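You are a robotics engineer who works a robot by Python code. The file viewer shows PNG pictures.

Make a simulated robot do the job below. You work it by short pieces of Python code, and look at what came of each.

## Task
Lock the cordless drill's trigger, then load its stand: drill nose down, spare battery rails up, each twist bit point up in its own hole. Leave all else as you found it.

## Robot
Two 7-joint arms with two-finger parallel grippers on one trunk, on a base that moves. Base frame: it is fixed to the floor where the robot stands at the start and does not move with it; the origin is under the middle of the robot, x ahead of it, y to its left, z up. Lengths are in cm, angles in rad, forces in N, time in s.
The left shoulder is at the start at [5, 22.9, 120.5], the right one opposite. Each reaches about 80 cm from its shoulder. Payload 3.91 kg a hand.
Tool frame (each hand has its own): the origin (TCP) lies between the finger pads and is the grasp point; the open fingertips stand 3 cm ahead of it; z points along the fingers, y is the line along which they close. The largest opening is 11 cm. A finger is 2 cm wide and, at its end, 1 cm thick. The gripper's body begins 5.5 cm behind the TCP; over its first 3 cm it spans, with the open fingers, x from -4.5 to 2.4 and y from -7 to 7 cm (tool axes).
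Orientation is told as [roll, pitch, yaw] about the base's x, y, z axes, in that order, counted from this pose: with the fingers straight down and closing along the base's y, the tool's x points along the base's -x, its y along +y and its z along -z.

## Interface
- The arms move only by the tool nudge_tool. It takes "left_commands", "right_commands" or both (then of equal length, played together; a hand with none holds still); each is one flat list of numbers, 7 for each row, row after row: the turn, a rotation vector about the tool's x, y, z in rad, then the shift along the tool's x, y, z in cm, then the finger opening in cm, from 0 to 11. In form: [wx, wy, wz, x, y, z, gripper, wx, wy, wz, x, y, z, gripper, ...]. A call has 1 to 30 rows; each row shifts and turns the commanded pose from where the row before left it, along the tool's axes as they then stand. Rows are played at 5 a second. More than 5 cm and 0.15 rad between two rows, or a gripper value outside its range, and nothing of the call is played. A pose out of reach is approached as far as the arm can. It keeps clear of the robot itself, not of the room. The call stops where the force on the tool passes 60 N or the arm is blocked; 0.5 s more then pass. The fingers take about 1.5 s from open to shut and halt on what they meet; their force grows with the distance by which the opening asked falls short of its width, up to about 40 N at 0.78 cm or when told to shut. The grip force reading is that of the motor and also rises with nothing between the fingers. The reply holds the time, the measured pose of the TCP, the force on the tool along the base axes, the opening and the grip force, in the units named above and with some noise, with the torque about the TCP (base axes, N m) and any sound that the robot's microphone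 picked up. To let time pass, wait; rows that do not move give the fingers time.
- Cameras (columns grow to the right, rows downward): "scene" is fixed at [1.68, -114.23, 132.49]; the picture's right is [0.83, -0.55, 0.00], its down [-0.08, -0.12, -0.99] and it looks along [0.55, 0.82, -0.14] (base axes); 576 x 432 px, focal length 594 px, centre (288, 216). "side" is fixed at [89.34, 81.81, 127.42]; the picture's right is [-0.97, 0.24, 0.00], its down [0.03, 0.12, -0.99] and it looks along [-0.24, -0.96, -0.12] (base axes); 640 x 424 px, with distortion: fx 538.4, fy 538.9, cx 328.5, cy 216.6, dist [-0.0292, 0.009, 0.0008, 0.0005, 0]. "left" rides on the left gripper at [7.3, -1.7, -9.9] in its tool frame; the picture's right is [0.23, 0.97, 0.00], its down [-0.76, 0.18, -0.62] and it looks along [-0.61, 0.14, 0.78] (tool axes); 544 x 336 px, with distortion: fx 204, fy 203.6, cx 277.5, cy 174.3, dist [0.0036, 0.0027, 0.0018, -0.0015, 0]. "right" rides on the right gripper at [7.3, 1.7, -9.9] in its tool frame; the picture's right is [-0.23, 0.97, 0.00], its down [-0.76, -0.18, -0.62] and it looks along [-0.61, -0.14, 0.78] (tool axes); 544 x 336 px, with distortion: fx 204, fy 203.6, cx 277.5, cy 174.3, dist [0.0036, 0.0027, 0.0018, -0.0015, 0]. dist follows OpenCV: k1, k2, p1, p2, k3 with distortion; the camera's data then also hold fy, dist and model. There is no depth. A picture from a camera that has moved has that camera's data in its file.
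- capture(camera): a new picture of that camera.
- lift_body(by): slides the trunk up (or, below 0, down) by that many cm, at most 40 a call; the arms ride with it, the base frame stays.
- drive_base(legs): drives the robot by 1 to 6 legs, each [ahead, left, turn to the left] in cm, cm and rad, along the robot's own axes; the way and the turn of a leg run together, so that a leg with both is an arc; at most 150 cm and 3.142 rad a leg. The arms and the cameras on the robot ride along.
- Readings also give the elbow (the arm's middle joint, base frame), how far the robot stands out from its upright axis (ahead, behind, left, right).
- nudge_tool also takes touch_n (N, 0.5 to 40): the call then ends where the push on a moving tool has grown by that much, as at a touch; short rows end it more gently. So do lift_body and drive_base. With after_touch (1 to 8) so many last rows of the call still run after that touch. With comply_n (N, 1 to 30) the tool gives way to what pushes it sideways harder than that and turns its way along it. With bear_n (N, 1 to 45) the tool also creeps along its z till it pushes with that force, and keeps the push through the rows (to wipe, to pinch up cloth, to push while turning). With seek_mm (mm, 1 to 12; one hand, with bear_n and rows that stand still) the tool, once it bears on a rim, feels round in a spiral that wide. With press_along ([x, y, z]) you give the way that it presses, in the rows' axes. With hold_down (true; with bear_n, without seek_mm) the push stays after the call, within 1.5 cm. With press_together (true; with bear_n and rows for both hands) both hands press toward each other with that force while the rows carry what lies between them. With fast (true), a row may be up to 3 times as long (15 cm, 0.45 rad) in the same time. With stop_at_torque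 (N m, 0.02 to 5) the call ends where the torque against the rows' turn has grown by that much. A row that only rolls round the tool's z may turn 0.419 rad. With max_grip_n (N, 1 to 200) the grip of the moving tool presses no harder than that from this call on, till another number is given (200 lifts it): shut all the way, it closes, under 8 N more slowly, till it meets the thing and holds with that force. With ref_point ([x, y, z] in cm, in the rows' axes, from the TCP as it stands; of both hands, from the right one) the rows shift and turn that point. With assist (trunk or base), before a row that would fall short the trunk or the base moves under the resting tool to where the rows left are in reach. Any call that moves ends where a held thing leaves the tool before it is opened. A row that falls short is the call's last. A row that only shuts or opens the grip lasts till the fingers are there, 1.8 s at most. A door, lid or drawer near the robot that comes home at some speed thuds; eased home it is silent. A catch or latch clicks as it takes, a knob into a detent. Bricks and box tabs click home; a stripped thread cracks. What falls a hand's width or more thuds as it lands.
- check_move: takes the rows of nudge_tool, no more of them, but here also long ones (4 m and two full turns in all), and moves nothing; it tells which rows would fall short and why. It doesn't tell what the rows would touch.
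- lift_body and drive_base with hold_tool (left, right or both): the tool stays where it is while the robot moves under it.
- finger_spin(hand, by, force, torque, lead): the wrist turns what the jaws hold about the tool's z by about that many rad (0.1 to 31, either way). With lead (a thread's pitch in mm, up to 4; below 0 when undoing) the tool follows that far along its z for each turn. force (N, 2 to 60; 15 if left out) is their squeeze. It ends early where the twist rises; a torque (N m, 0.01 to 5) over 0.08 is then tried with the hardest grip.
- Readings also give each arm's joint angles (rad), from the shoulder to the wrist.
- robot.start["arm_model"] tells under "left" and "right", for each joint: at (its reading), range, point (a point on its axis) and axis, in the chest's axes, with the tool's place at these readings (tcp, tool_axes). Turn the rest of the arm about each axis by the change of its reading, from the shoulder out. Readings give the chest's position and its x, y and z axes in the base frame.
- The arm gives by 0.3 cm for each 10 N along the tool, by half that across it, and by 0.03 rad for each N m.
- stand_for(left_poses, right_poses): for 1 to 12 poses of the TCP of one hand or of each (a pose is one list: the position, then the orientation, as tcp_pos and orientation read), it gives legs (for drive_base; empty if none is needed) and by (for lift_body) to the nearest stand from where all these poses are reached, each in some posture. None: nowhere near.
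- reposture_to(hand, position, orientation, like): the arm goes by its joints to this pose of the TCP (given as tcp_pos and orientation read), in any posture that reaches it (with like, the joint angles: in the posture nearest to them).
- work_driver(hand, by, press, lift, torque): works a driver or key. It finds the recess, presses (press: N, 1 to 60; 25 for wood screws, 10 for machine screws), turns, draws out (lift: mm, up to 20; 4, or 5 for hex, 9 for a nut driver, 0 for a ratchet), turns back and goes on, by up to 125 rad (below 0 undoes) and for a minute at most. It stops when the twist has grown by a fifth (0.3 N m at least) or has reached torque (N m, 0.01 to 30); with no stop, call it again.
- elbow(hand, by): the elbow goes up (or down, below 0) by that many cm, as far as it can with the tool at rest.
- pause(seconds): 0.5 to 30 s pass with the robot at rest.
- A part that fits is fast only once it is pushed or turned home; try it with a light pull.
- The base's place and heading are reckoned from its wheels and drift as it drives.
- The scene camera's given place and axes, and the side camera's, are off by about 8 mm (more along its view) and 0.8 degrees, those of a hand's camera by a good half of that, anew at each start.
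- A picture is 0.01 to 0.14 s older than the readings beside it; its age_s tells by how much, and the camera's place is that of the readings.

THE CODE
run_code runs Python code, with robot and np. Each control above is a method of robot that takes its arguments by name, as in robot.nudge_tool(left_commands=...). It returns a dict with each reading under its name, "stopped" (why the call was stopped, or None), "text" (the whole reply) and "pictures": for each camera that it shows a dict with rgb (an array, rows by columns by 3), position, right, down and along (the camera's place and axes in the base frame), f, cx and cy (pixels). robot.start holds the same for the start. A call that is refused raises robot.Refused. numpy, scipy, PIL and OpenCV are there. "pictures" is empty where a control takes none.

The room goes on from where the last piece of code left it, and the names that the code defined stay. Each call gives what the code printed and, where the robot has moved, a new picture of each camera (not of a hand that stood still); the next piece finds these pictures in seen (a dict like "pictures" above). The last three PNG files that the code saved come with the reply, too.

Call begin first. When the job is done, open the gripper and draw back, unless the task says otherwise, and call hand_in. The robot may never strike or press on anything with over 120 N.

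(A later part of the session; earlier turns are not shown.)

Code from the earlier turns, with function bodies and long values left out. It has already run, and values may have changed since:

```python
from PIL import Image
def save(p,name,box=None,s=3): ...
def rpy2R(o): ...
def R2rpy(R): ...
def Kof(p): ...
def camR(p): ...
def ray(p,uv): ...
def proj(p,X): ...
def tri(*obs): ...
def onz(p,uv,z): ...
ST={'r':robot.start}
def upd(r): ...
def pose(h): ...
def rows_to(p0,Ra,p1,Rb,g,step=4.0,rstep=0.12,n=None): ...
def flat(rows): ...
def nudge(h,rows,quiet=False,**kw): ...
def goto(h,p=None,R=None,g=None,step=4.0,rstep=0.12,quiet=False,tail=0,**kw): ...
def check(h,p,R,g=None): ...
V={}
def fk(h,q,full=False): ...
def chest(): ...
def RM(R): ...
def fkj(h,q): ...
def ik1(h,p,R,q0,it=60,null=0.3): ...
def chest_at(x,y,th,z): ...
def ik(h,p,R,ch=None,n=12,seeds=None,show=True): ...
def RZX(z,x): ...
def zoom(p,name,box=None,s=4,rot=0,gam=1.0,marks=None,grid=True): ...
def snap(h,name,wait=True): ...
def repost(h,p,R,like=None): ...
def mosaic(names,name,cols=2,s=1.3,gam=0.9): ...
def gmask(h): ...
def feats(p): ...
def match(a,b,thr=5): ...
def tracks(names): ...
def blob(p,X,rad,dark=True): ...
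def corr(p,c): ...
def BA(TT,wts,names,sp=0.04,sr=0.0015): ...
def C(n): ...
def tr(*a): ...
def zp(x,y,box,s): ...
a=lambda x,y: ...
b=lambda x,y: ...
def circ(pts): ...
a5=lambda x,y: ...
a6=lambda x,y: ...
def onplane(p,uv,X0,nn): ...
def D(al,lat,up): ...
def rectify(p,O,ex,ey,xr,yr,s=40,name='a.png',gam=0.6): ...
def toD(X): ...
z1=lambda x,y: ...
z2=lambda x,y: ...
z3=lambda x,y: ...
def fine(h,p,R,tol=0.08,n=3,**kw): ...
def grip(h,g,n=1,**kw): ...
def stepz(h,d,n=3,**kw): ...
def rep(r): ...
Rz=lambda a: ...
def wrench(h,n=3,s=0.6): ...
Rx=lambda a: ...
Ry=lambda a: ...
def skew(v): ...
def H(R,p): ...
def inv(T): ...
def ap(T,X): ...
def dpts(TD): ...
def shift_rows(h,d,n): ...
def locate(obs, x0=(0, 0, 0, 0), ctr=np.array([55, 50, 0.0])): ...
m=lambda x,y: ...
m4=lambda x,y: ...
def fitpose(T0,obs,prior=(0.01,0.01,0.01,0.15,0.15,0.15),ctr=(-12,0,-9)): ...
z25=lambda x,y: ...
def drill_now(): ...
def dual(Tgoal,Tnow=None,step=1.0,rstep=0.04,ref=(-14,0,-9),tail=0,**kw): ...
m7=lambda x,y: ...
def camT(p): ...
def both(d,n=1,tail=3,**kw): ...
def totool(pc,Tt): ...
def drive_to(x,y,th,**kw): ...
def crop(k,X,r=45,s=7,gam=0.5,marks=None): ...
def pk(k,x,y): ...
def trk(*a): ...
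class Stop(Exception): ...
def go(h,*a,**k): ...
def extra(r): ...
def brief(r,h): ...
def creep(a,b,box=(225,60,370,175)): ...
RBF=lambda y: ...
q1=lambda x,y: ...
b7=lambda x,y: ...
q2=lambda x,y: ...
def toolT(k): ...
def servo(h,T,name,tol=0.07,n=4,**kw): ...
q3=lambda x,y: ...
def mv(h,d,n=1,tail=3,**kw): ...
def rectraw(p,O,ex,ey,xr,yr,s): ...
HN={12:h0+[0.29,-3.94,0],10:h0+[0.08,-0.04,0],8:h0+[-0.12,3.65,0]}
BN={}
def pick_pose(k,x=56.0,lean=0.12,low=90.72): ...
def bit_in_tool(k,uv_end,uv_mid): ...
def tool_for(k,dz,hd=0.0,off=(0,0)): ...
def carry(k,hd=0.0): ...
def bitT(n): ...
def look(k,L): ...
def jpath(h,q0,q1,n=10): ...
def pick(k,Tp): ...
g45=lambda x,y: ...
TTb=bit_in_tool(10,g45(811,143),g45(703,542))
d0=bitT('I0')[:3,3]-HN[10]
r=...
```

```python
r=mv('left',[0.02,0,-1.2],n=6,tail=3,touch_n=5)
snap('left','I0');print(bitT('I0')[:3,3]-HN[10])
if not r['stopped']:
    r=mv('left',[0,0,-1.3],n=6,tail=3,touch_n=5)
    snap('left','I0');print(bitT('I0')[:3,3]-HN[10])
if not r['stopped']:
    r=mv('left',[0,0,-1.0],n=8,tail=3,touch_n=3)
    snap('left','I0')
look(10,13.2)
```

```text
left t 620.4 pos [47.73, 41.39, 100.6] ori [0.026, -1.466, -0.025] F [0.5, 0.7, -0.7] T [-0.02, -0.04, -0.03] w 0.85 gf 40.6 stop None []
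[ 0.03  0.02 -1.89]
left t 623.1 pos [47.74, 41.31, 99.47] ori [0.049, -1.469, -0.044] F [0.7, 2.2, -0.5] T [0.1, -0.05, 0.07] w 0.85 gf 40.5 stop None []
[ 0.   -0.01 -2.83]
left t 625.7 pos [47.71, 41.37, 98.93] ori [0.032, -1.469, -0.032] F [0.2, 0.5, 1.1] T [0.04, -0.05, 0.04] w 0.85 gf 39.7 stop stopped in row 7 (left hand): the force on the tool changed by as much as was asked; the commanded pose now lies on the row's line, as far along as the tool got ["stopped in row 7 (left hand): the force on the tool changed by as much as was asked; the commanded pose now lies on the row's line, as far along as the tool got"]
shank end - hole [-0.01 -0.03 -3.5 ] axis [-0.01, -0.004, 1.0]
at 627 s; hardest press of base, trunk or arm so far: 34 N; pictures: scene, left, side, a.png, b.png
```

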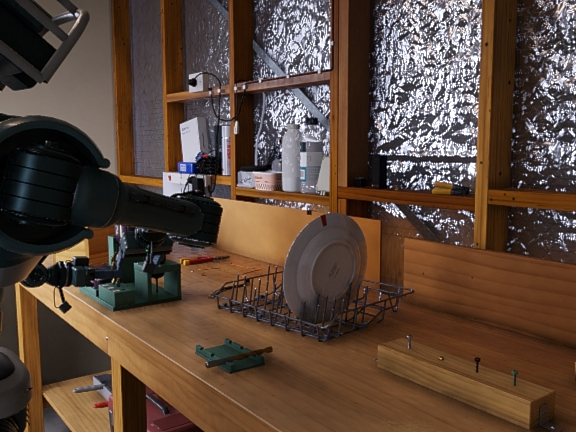

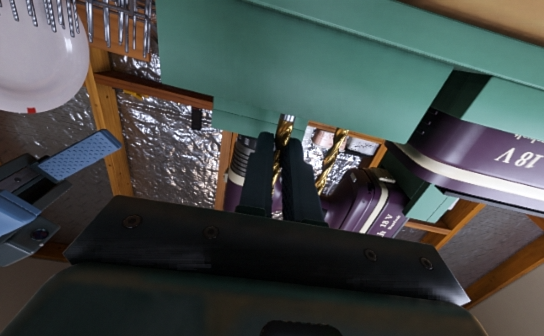

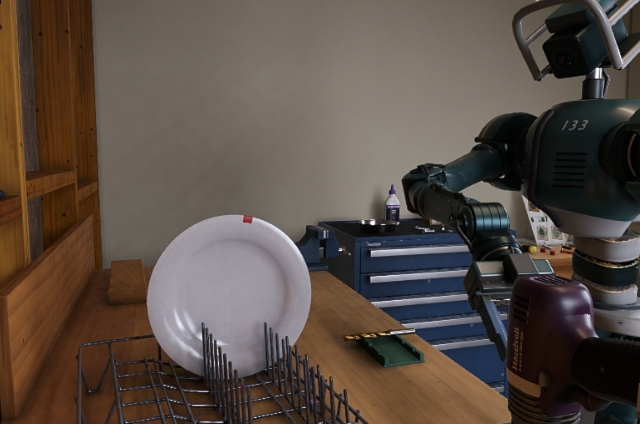

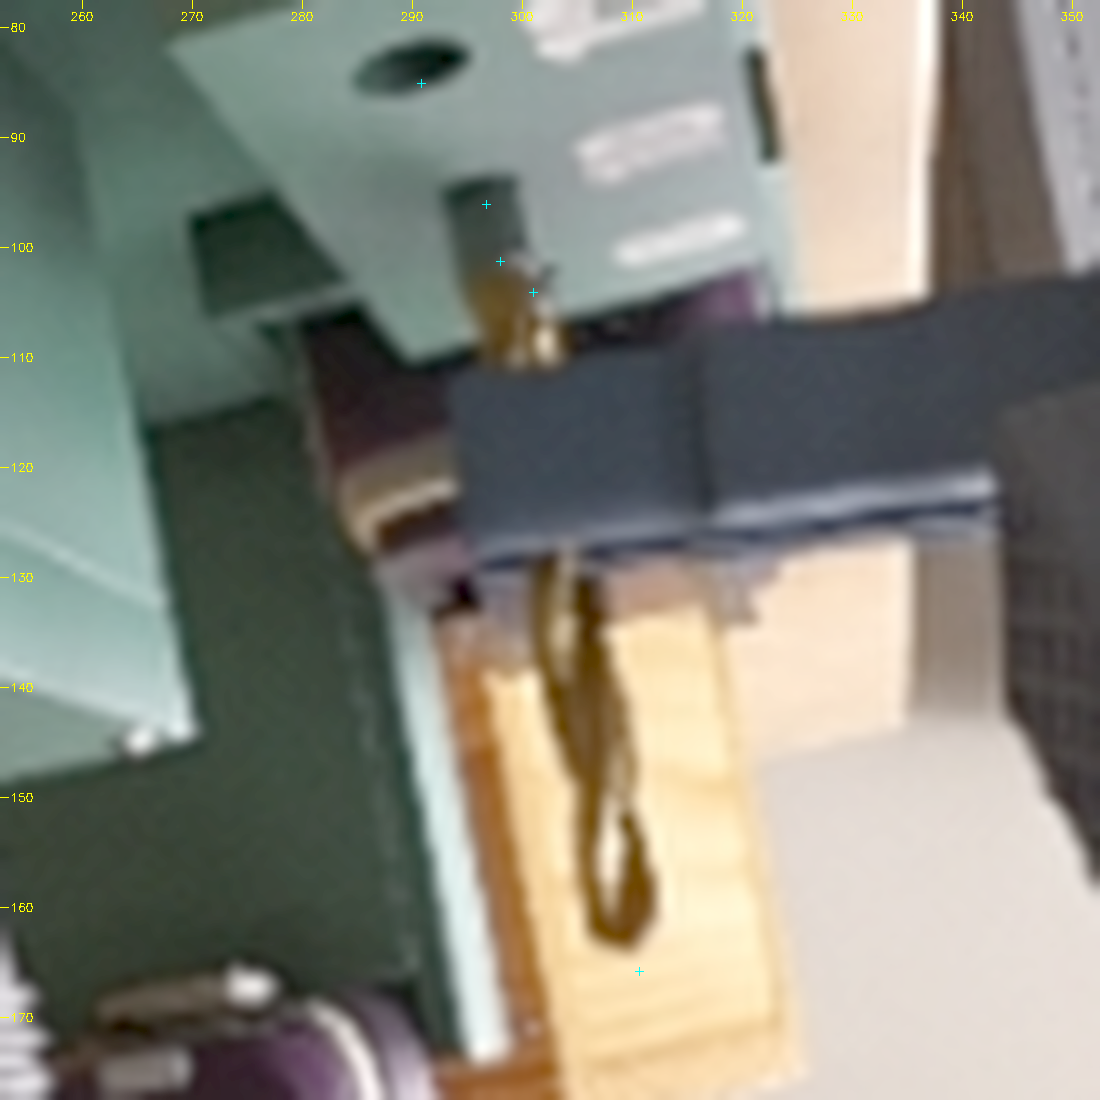

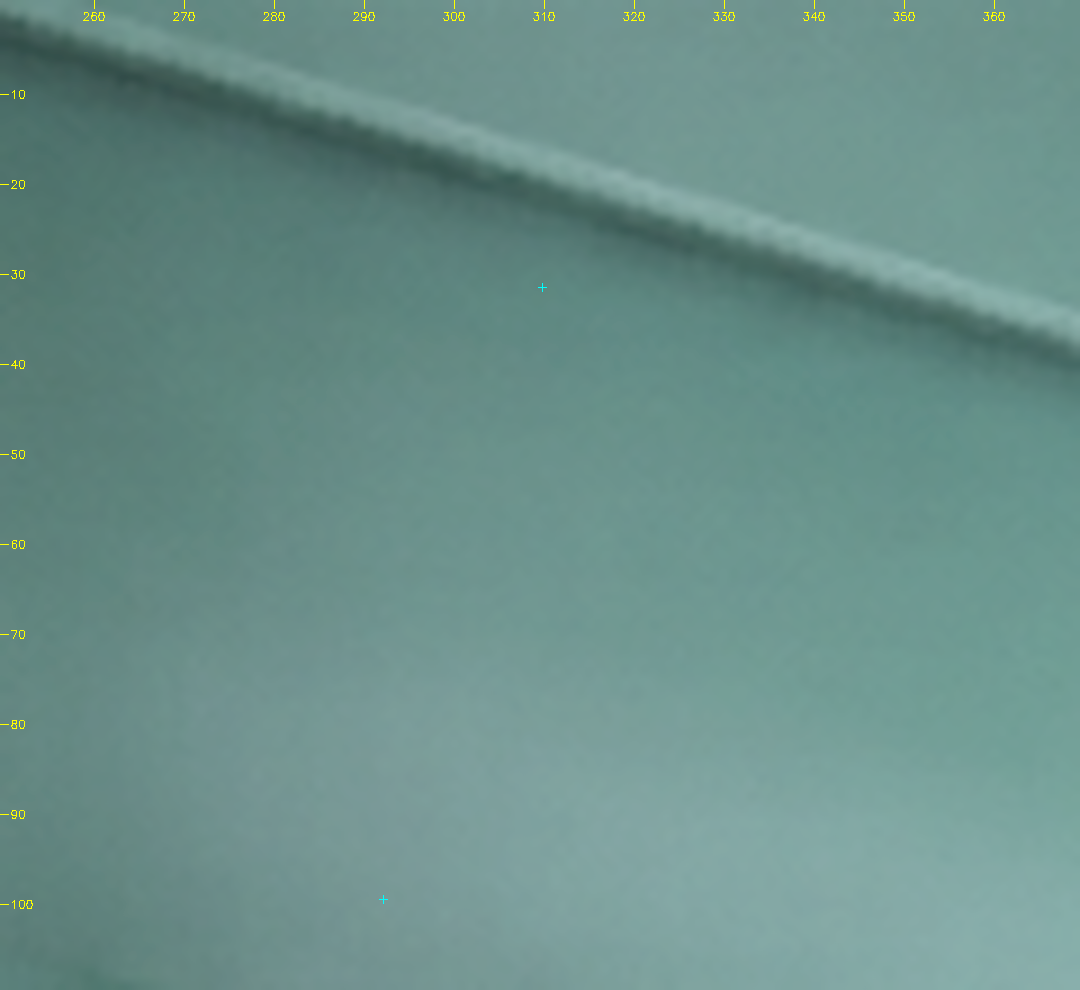

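```python
grip('left',1.4);r=grip('left',2.3,n=2)
r=mv('left',[-3.0,0,0.3],n=5,tail=1,touch_n=4);assert not r['stopped']
go('left',pose('left')[0]+[-1.5,0,8],step=1.5,quiet=True)
snap('right','J2');Image.fromarray(crop('J2',HN[10]+[0,0,4],55,8,0.6)).save('c.png')
go('right',[50,20,106],[0,-0.9,1.5],step=2,quiet=True)
go('right',[53,0,108],[0,-0.85,1.2],step=3,quiet=True)
go('right',[56,-32,114],[0,-0.7,0.6],step=3,quiet=True)
print(pose('left')[0],ST['r']['left_joint angles'],ST['r']['left_elbow'],chest()[0])
c_,C_=chest();q0=np.array(ST['r']['left_joint angles'])
out=ik('left',[52,20,113],[0,-0.5,0],seeds=[np.array([1.73,0.98,-1.57,2.19,1.35,-1.47,1.17])])
jpath('left',q0,out[0][0])
```

```text
left t 627.6 pos [47.6, 41.23, 98.86] ori [0.028, -1.466, -0.026] F [-0.5, 0.7, 0.0] T [0.02, 0.0, -0.03] w 1.39 gf 0.0 stop None []
left t 628.7 pos [47.6, 41.24, 98.86] ori [0.028, -1.466, -0.026] F [-0.1, -0.3, 0.4] T [-0.02, 0.0, 0.01] w 2.24 gf 0.0 stop None []
left t 630.7 pos [44.46, 41.63, 99.16] ori [0.026, -1.467, -0.022] F [0.2, -0.7, 0.4] T [0.0, 0.03, 0.0] w 2.24 gf 0.0 stop None []
[ 43.15  41.22 107.05] [1.293, 2.068, -2.049, 2.105, 1.393, 0.583, -0.091] [1.38, 40.51, 128.37] [ 11.79  -9.87 125.72]
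  q [ 1.53  1.31 -1.37  2.31  1.26 -1.41  0.96] m 0.20 elbow [ 24.  43. 126.] wrist [ 43.  20. 130.]
0.0 tcp [ 43.  41. 107.] tip [ 46.  41. 107.] cam [ 33.  40. 101.] wrist [ 24.  41. 109.] elbow [  1.  41. 128.]
0.1 tcp [ 46.  38. 106.] tip [ 49.  37. 106.] cam [ 35.  37. 102.] wrist [ 28.  40. 110.] elbow [  4.  42. 128.]
0.2 tcp [ 49.  34. 106.] tip [ 52.  34. 105.] cam [ 37.  34. 103.] wrist [ 31.  38. 112.] elbow [  6.  43. 127.]
0.3 tcp [ 51.  31. 106.] tip [ 53.  30. 105.] cam [ 38.  32. 104.] wrist [ 34.  37. 114.] elbow [  8.  43. 127.]
0.4 tcp [ 52.  28. 106.] tip [ 54.  27. 104.] cam [ 39.  29. 106.] wrist [ 37.  34. 116.] elbow [ 10.  44. 126.]
0.5 tcp [ 53.  26. 106.] tip [ 55.  25. 105.] cam [ 40.  27. 107.] wrist [ 39.  32. 118.] elbow [ 13.  44. 126.]
0.6 tcp [ 53.  24. 107.] tip [ 55.  23. 105.] cam [ 41.  25. 109.] wrist [ 41.  30. 120.] elbow [ 15.  44. 125.]
0.7 tcp [ 53.  22. 108.] tip [ 55.  21. 106.] cam [ 41.  23. 112.] wrist [ 42.  27. 123.] elbow [ 17.  44. 125.]
0.8 tcp [ 53.  21. 109.] tip [ 54.  20. 107.] cam [ 41.  22. 114.] wrist [ 43.  25. 125.] elbow [ 20.  44. 125.]
0.9 tcp [ 52.  20. 111.] tip [ 54.  20. 108.] cam [ 41.  20. 116.] wrist [ 43.  22. 127.] elbow [ 22.  44. 125.]
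1.0 tcp [ 52.  20. 113.] tip [ 53.  20. 110.] cam [ 41.  18. 118.] wrist [ 43.  20. 130.] elbow [ 24.  43. 126.]
at 639 s; hardest press of base, trunk or arm so far: 34 N; pictures: scene, right, left, side, c.png
```

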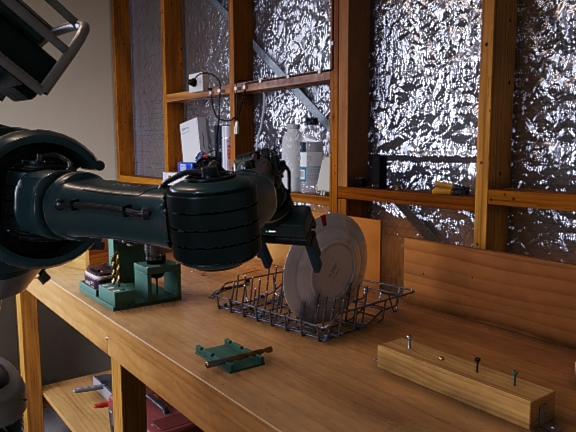

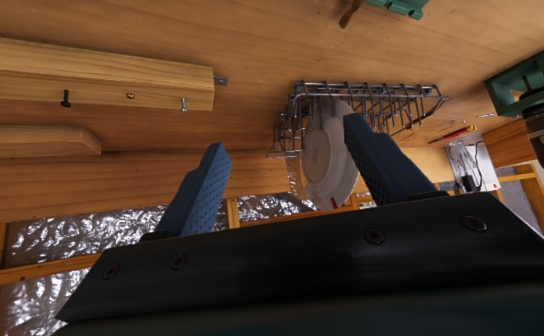

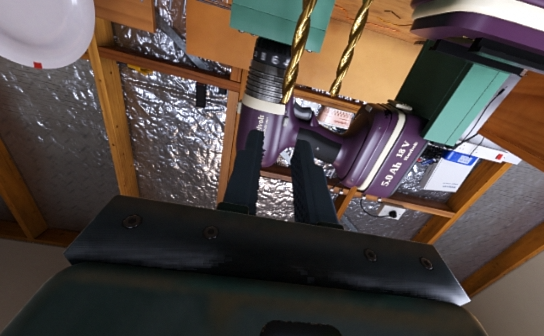

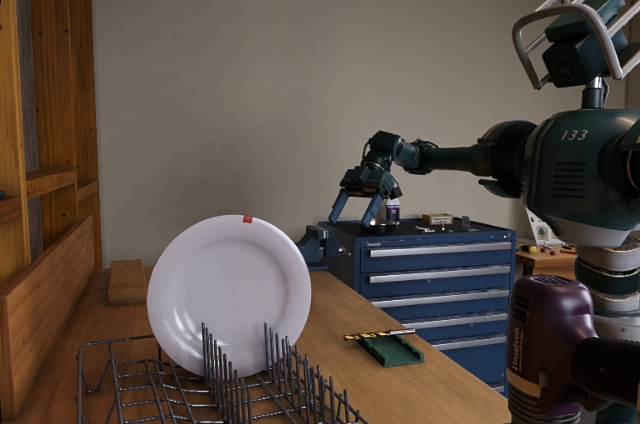

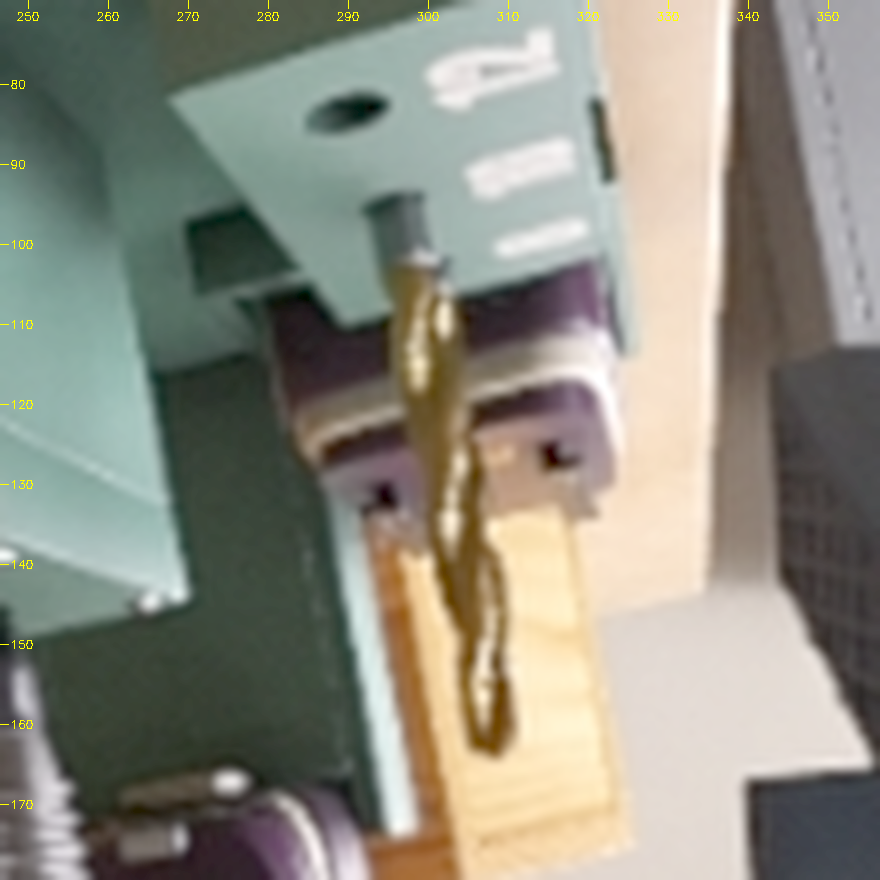

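```python
go('left',[45,35,111],[0,-1.4,0],step=2.5,quiet=True)
c_,C_=chest();q0=np.array(ST['r']['left_joint angles']);print(q0)
out=ik('left',[54,12,113],[0,-0.4,0],seeds=[np.array([1.73,0.98,-1.57,2.19,1.35,-1.47,1.17])])
jpath('left',q0,out[0][0])
```

```text
[ 1.27  2.1  -1.88  2.37  1.99  0.42 -0.64]
  q [ 1.73  0.99 -1.57  2.2   1.35 -1.47  1.18] m 0.31 elbow [ 33.  39. 129.] wrist [ 47.  12. 130.]
0.0 tcp [ 45.  35. 111.] tip [ 48.  35. 111.] cam [ 34.  33. 106.] wrist [ 26.  35. 114.] elbow [  1.  40. 129.]
0.1 tcp [ 48.  30. 111.] tip [ 51.  29. 110.] cam [ 36.  30. 106.] wrist [ 30.  34. 115.] elbow [  4.  42. 128.]
0.2 tcp [ 49.  25. 110.] tip [ 52.  24. 109.] cam [ 37.  27. 107.] wrist [ 33.  33. 116.] elbow [  7.  43. 127.]
0.3 tcp [ 50.  21. 109.] tip [ 52.  19. 108.] cam [ 38.  24. 108.] wrist [ 36.  31. 117.] elbow [ 10.  44. 126.]
0.4 tcp [ 50.  18. 109.] tip [ 52.  16. 107.] cam [ 39.  22. 109.] wrist [ 38.  29. 118.] elbow [ 14.  44. 125.]
0.5 tcp [ 50.  15. 108.] tip [ 52.  14. 106.] cam [ 39.  20. 110.] wrist [ 41.  27. 120.] elbow [ 17.  44. 125.]
0.6 tcp [ 51.  14. 108.] tip [ 52.  12. 106.] cam [ 40.  18. 112.] wrist [ 43.  24. 122.] elbow [ 21.  44. 125.]
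0.7 tcp [ 51.  13. 108.] tip [ 52.  11. 106.] cam [ 41.  17. 114.] wrist [ 44.  21. 124.] elbow [ 24.  43. 126.]
0.8 tcp [ 52.  12. 109.] tip [ 53.  11. 106.] cam [ 42.  15. 116.] wrist [ 46.  18. 126.] elbow [ 27.  42. 126.]
0.9 tcp [ 53.  12. 111.] tip [ 54.  12. 108.] cam [ 43.  13. 117.] wrist [ 46.  15. 128.] elbow [ 30.  41. 127.]
1.0 tcp [ 54.  12. 113.] tip [ 55.  12. 110.] cam [ 43.  10. 119.] wrist [ 47.  12. 130.] elbow [ 33.  39. 129.]
at 640 s; hardest press of base, trunk or arm so far: 34 N; pictures: scene, left, side
```

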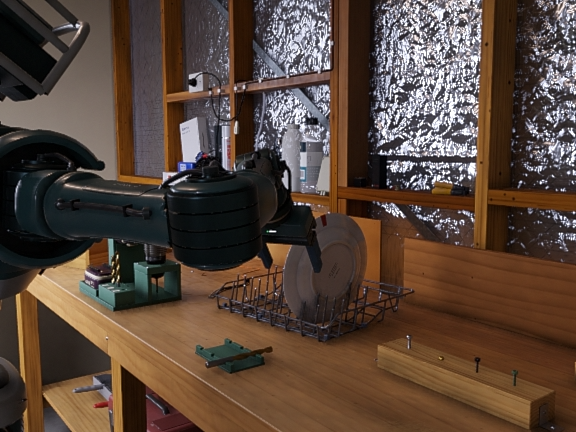

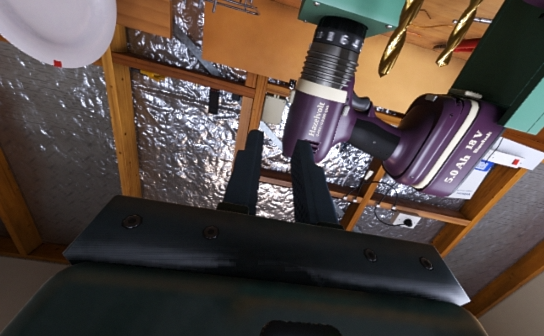

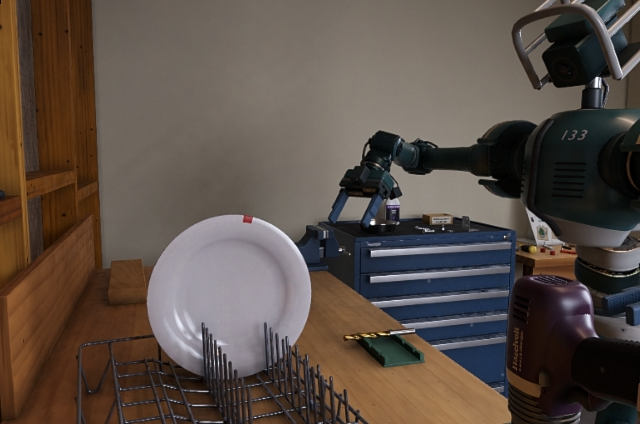

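```python
r=repost('left',[54,12,113],[0,-0.4,0],like=list(out[0][0]));assert not r['stopped']
k=12
Tp,dB,Gp,u=pick_pose(k,x=55.8);print(Tp[:3,3],u)
go('left',Tp[:3,3]+[0,0,6],Tp[:3,:3],g=3.2,step=3,quiet=True)
servo('left',H(Tp[:3,:3],Tp[:3,3]+[0,0,2.2]),'B3',tol=0.1,n=2)
mk=[BN[12][0],BN[12][1],Gp]
zoom(V['B3'],'a.png',(200,0,370,230),4.5,gam=0.7,marks=proj(C('B3'),mk))
print(ST['r']['left_joint angles'],ST['r']['left_elbow'])
```

```text
left t 643.2 pos [53.98, 12.01, 113.03] ori [0.002, -0.396, 0.002] F [0.5, 0.3, -0.1] T [-0.03, 0.01, 0.02] w 2.24 gf 0.0 stop None []
   q [1.648, 0.977, -1.494, 2.192, 1.321, -1.506, 1.175]
[ 56.04 -15.56  93.82] 1.0176057663339957
servo err [ 0.24 -0.04 -0.23] 0.0056 F [-1.0, 0.0, 0.0]
[1.354, -0.042, -1.614, 1.187, 1.496, -1.499, 1.246] [45.77, 11.25, 118.59]
at 650 s; hardest press of base, trunk or arm so far: 34 N; pictures: scene, left, side, a.png
```

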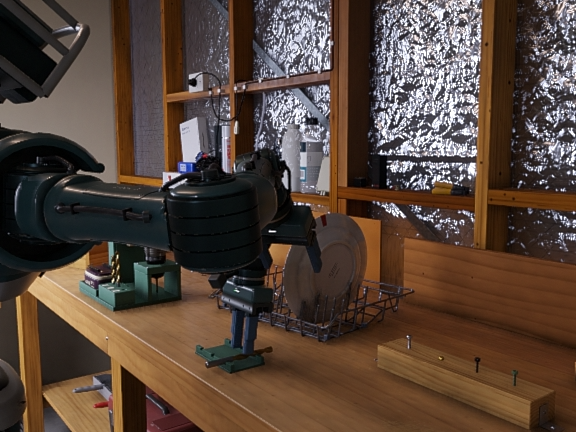

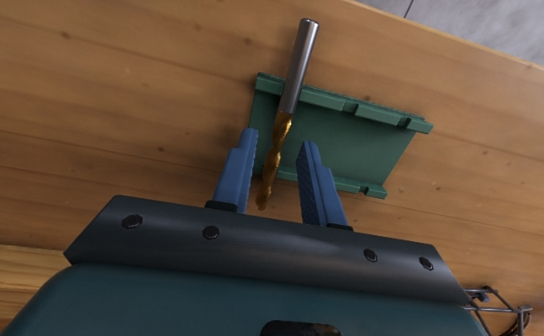

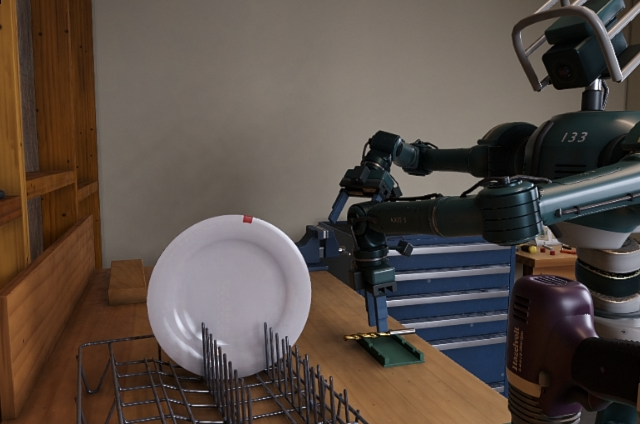

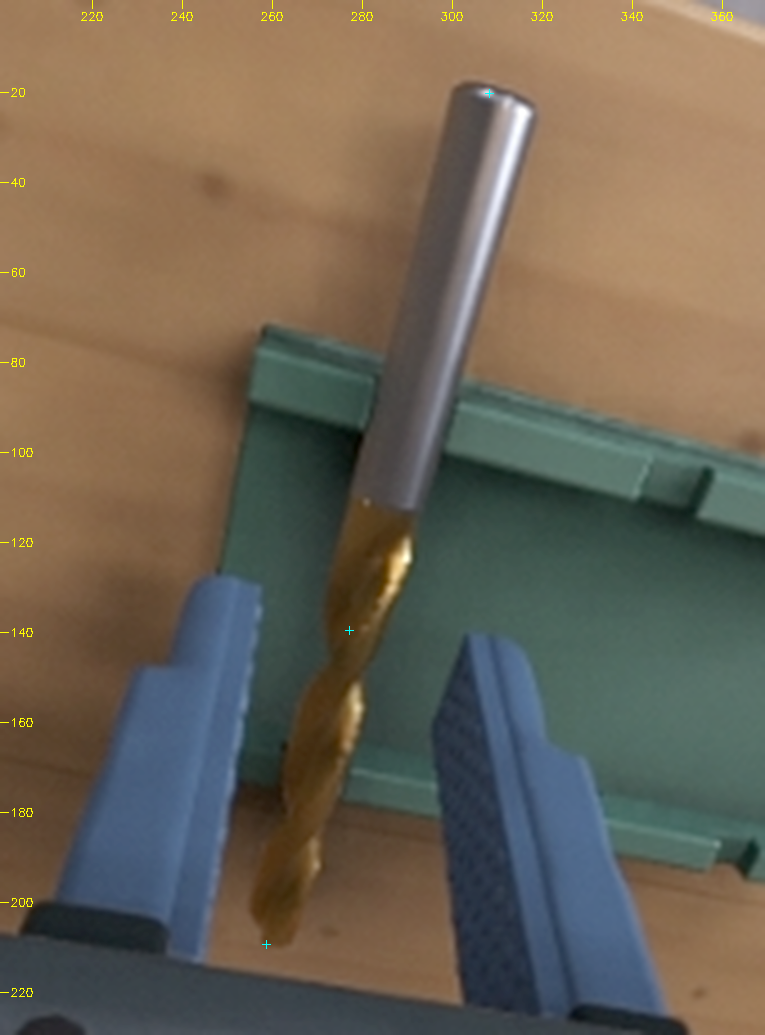

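```python
pick(12,Tp)
```

```text
servo err [ 0.17 -0.13 -0.2 ] 0.0073 F [-0.3, 0.0, -0.3]
left t 655.3 pos [56.21, -15.63, 93.85] ori [0.005, 0.119, 0.054] F [0.0, -0.1, 0.1] T [0.0, 0.01, 0.03] w 1.85 gf 0.0 stop None []
left t 656.6 pos [56.21, -15.63, 93.85] ori [0.005, 0.119, 0.054] F [-0.7, 0.2, 0.0] T [0.0, 0.0, 0.0] w 1.06 gf 40.6 stop None []
left t 657.2 pos [56.21, -15.63, 93.85] ori [0.005, 0.119, 0.054] F [0.0, 0.4, 0.3] T [0.05, -0.01, 0.04] w 1.06 gf 40.5 stop None []
left t 658.7 pos [56.46, -15.51, 96.01] ori [0.003, 0.119, 0.054] F [0.2, -0.5, -0.2] T [-0.01, -0.04, 0.0] w 1.06 gf 40.0 stop None []
at 660 s; hardest press of base, trunk or arm so far: 34 N; pictures: scene, left, side, a.png
```

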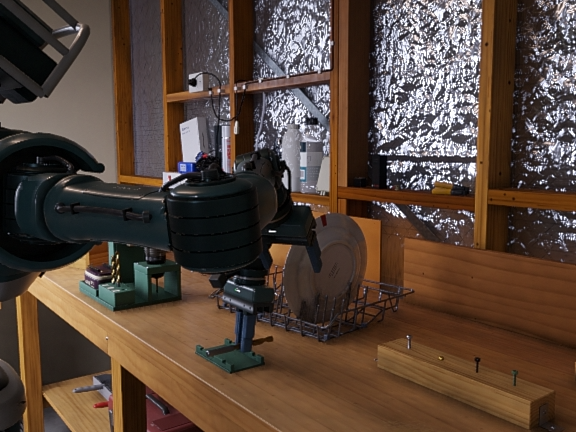

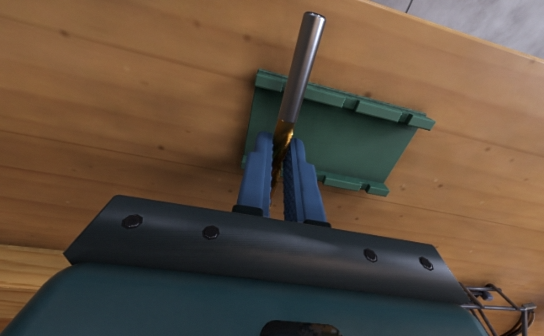

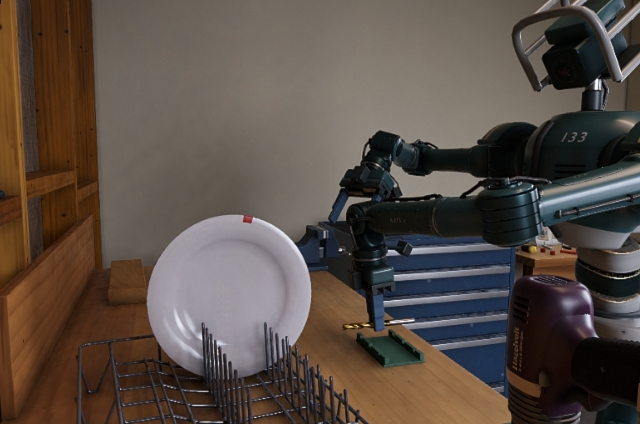

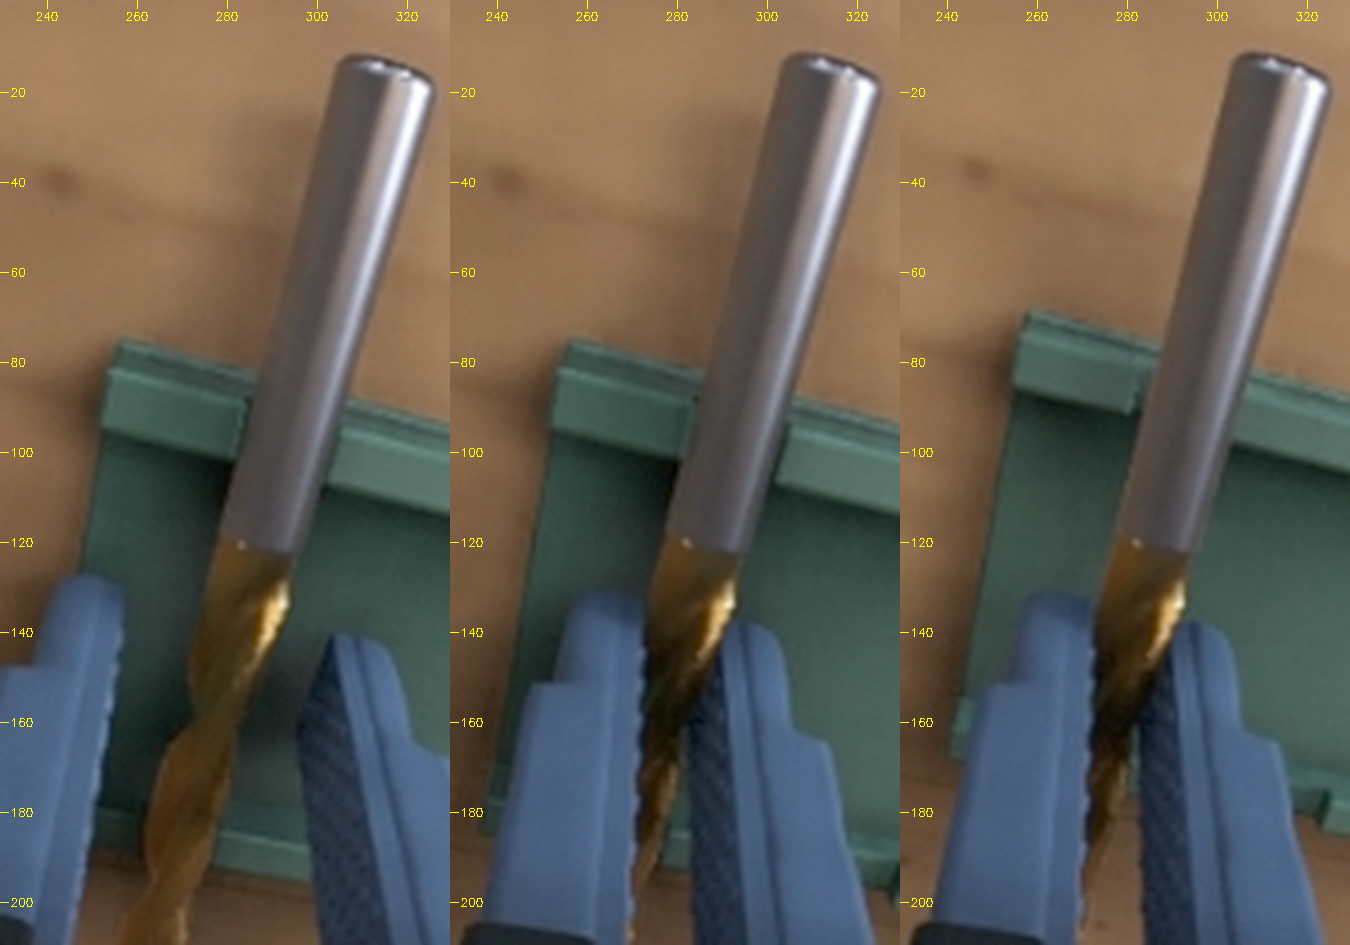

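```python
TTb10=TTb.copy()
TTb=bit_in_tool(12,g45(832,72),g45(707,544))
p_,R_=pose('left');go('left',p_+[0,2,7],R_,step=2,quiet=True)
go('left',[55,16,105],[0,-0.3,0.0],step=3,quiet=True)
T=tool_for(12,3);go('left',[48.5,29,108],[0,-1.0,0],step=3,quiet=True)
go('left',T[:3,3]+[-1.5,-2,1.0],T[:3,:3],step=2.0,quiet=True)
go('left',T[:3,3],T[:3,:3],step=1.5,quiet=True);print(ST['r']['left_joint angles'],ST['r']['left_elbow'])
snap('left','I0');print(bitT('I0')[:3,3]-HN[12])
Image.fromarray(np.hstack([zoom(V[n],None,(230,0,330,210),4.5,gam=0.7) for n in ['G12_2','I0']])).save('a.png')
```

```text
end [ 48.11 -16.06  91.85] survey [ 48.15 -16.01  91.71] dir [0.998, 0.057, 0.0]
in tool [7.84 0.03 2.75] [-0.993, 0.006, -0.121]
[2.187, 2.271, -2.496, 2.15, -0.532, -0.054, 1.548] [-0.1, 37.25, 113.0]
[ 0.11 -0.09  2.92]
at 668 s; hardest press of base, trunk or arm so far: 34 N; pictures: scene, left, side, a.png
```

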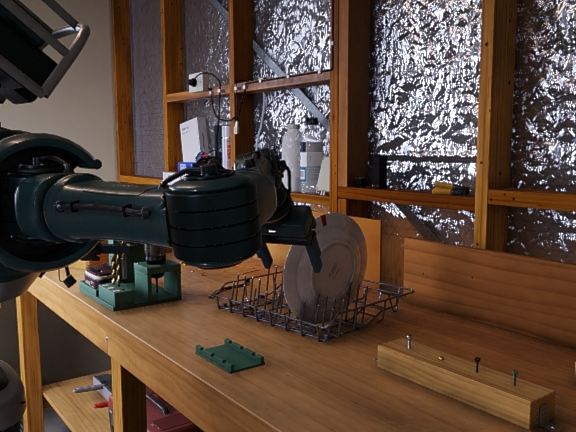

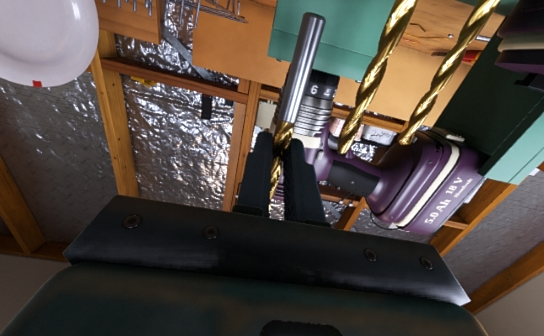

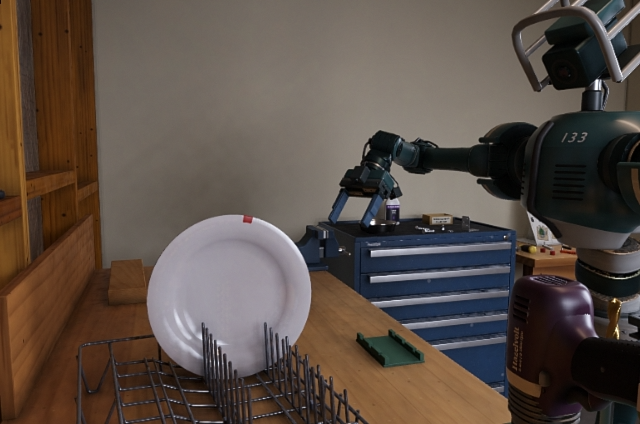

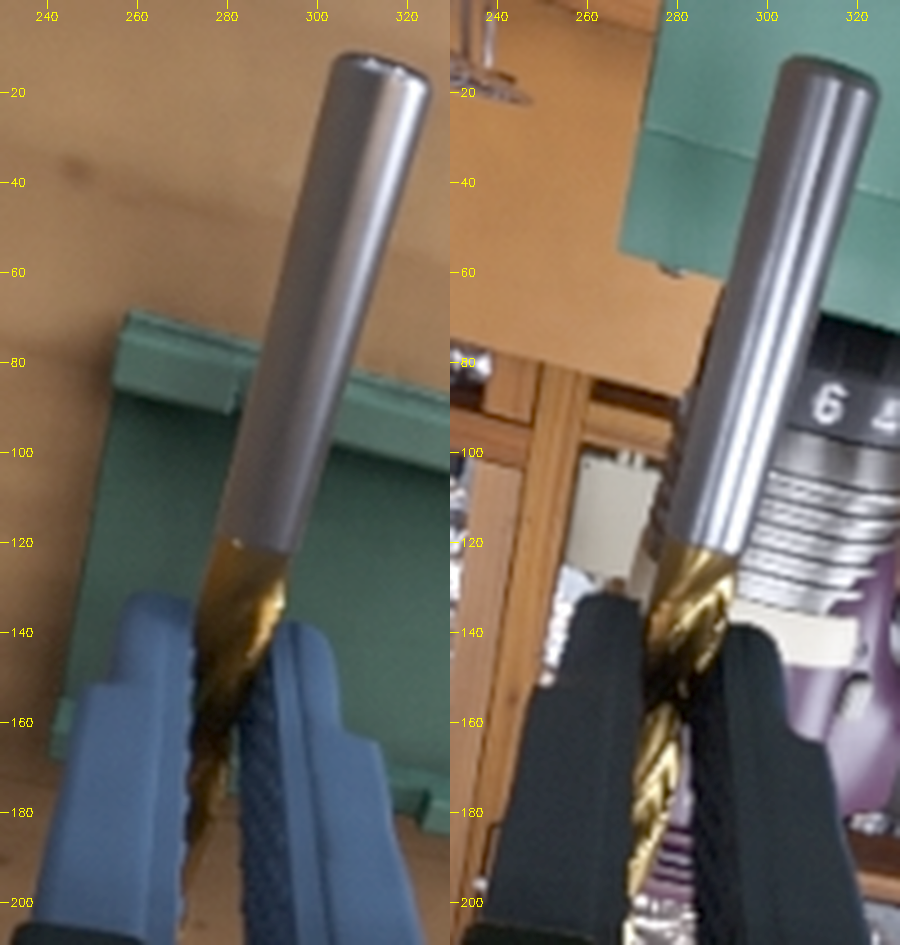

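```python
r=upd(robot.elbow(hand='left',by=10));brief(r,'left');print(r['left_joint angles'],r['left_elbow'])
go('right',[53,0,108],[0,-0.85,1.2],step=3,quiet=True)
go('right',[50.5,17,106],[0,-0.9,1.5],step=3,quiet=True)
go('right',[50.3,22.5,104.7],[0,-0.9,1.5],step=1.5,quiet=True,touch_n=4)
servo('left',tool_for(12,0.7),'I0',touch_n=3)
look(12,14.9);print(ST['r']['left_joint angles'])
```

```text
left t 669.7 pos [48.33, 37.31, 106.07] ori [0.058, -1.451, -0.052] F [1.2, -0.7, -0.1] T [0.0, 0.0, 0.01] w 1.06 gf 39.6 stop None []
[1.674, 1.97, -2.292, 2.145, -1.358, -0.44, 2.59] [3.55, 41.87, 123.01]
servo err [-0.05 -0.13 -0.01] 0.0019 F [-0.3, 0.2, -1.1]
shank end - hole [-0.04 -0.11  0.69] axis [-0.001, -0.001, 1.0]
[1.625, 1.888, -2.358, 2.094, -1.408, -0.569, 2.646]
at 685 s; hardest press of base, trunk or arm so far: 34 N; pictures: scene, right, left, side, a.png, b.png
```

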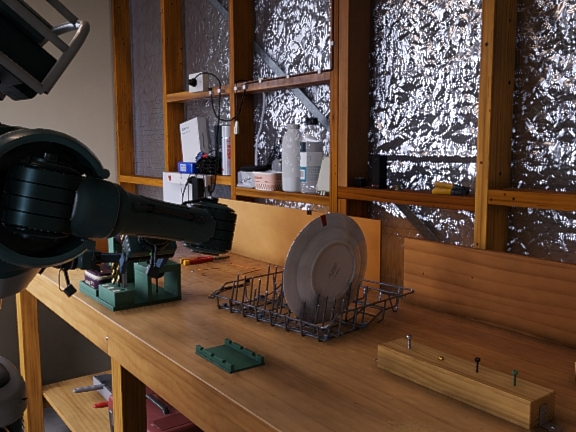

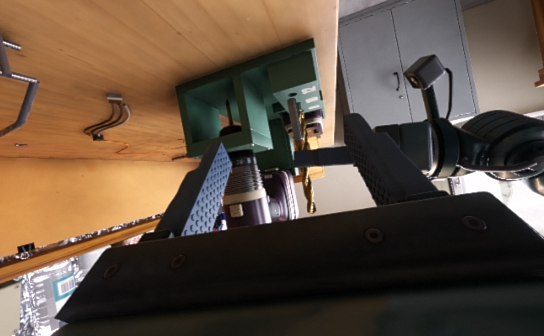

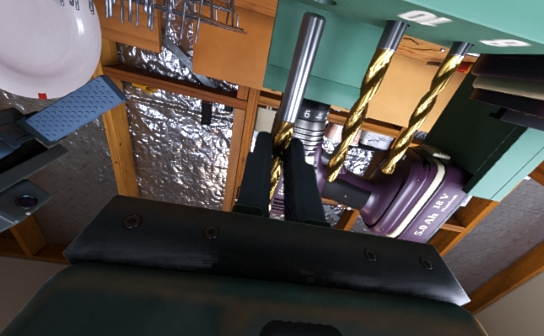

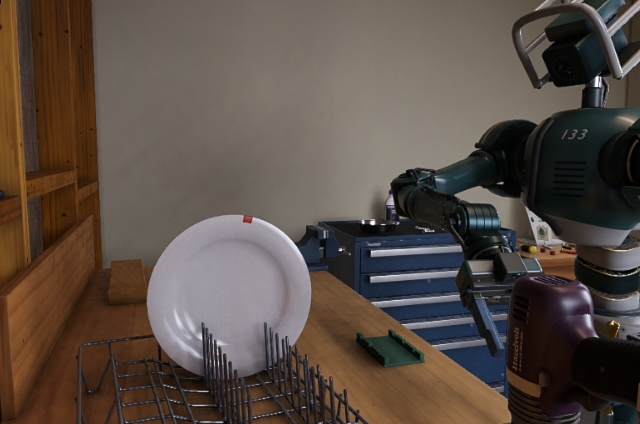

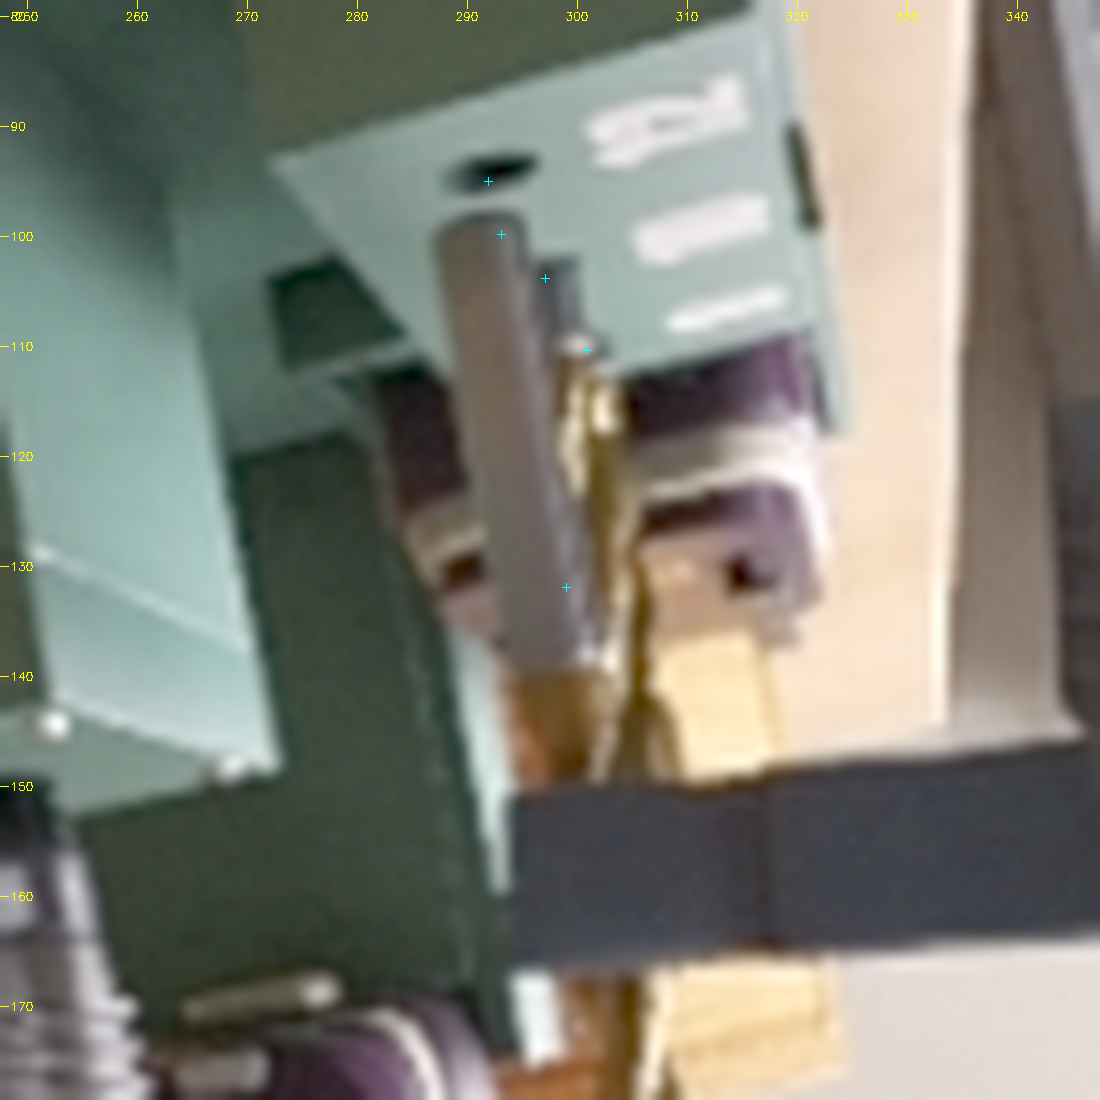

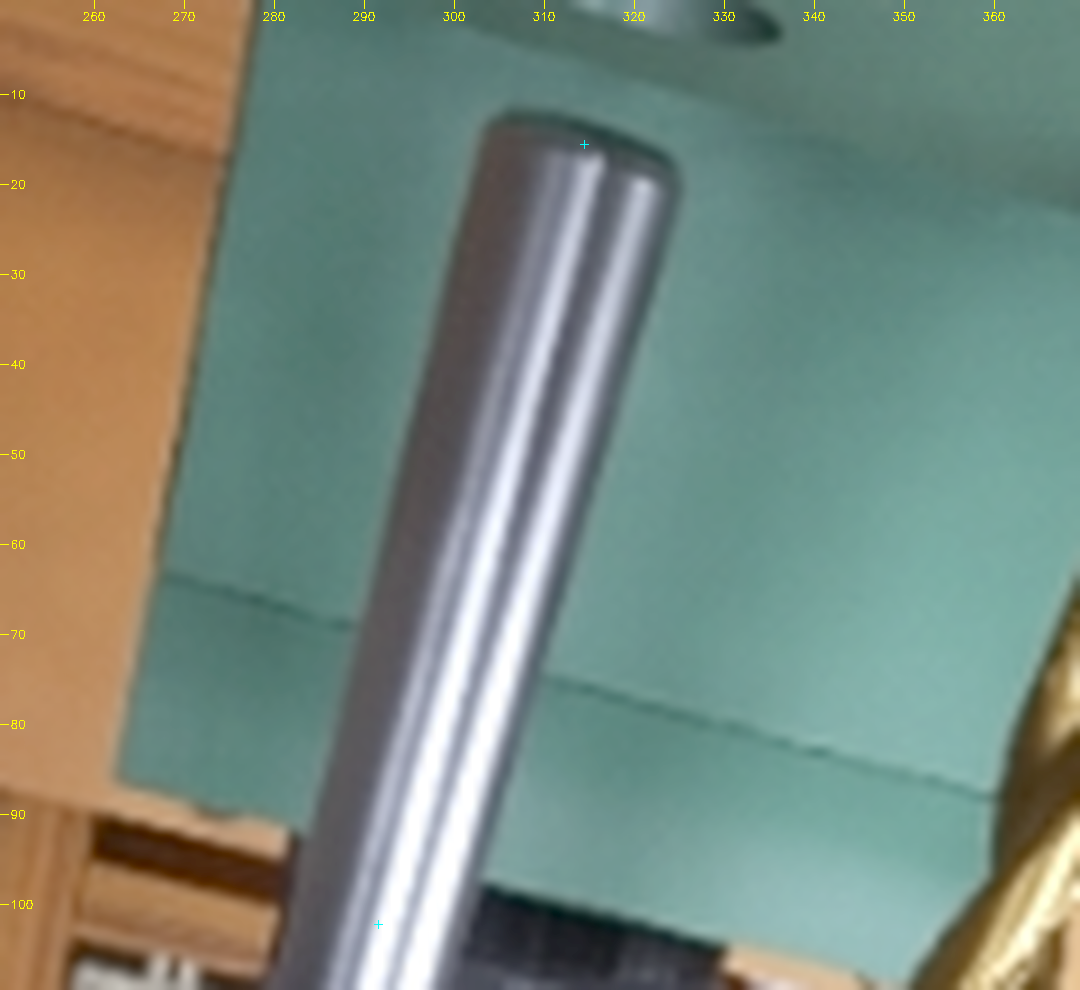

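```python
Tb0=bitT('I0')[:3,3]-HN[12]
off=Tb0[:2]+[-0.29,0.25];print(off)
servo('left',tool_for(12,0.45,off=off),'I0',touch_n=3,tol=0.07,n=4)
look(12,14.9);print(ST['r']['left_joint angles'])
```

```text
[-0.33  0.14]
servo err [-0.02  0.    0.06] 0.0023 F [-0.2, 0.7, -1.2]
shank end - hole [-0.37  0.15  0.51] axis [0.002, -0.001, 1.0]
[1.606, 1.876, -2.37, 2.073, -1.442, -0.595, 2.683]
at 689 s; hardest press of base, trunk or arm so far: 34 N; pictures: scene, left, side, a.png, b.png
```

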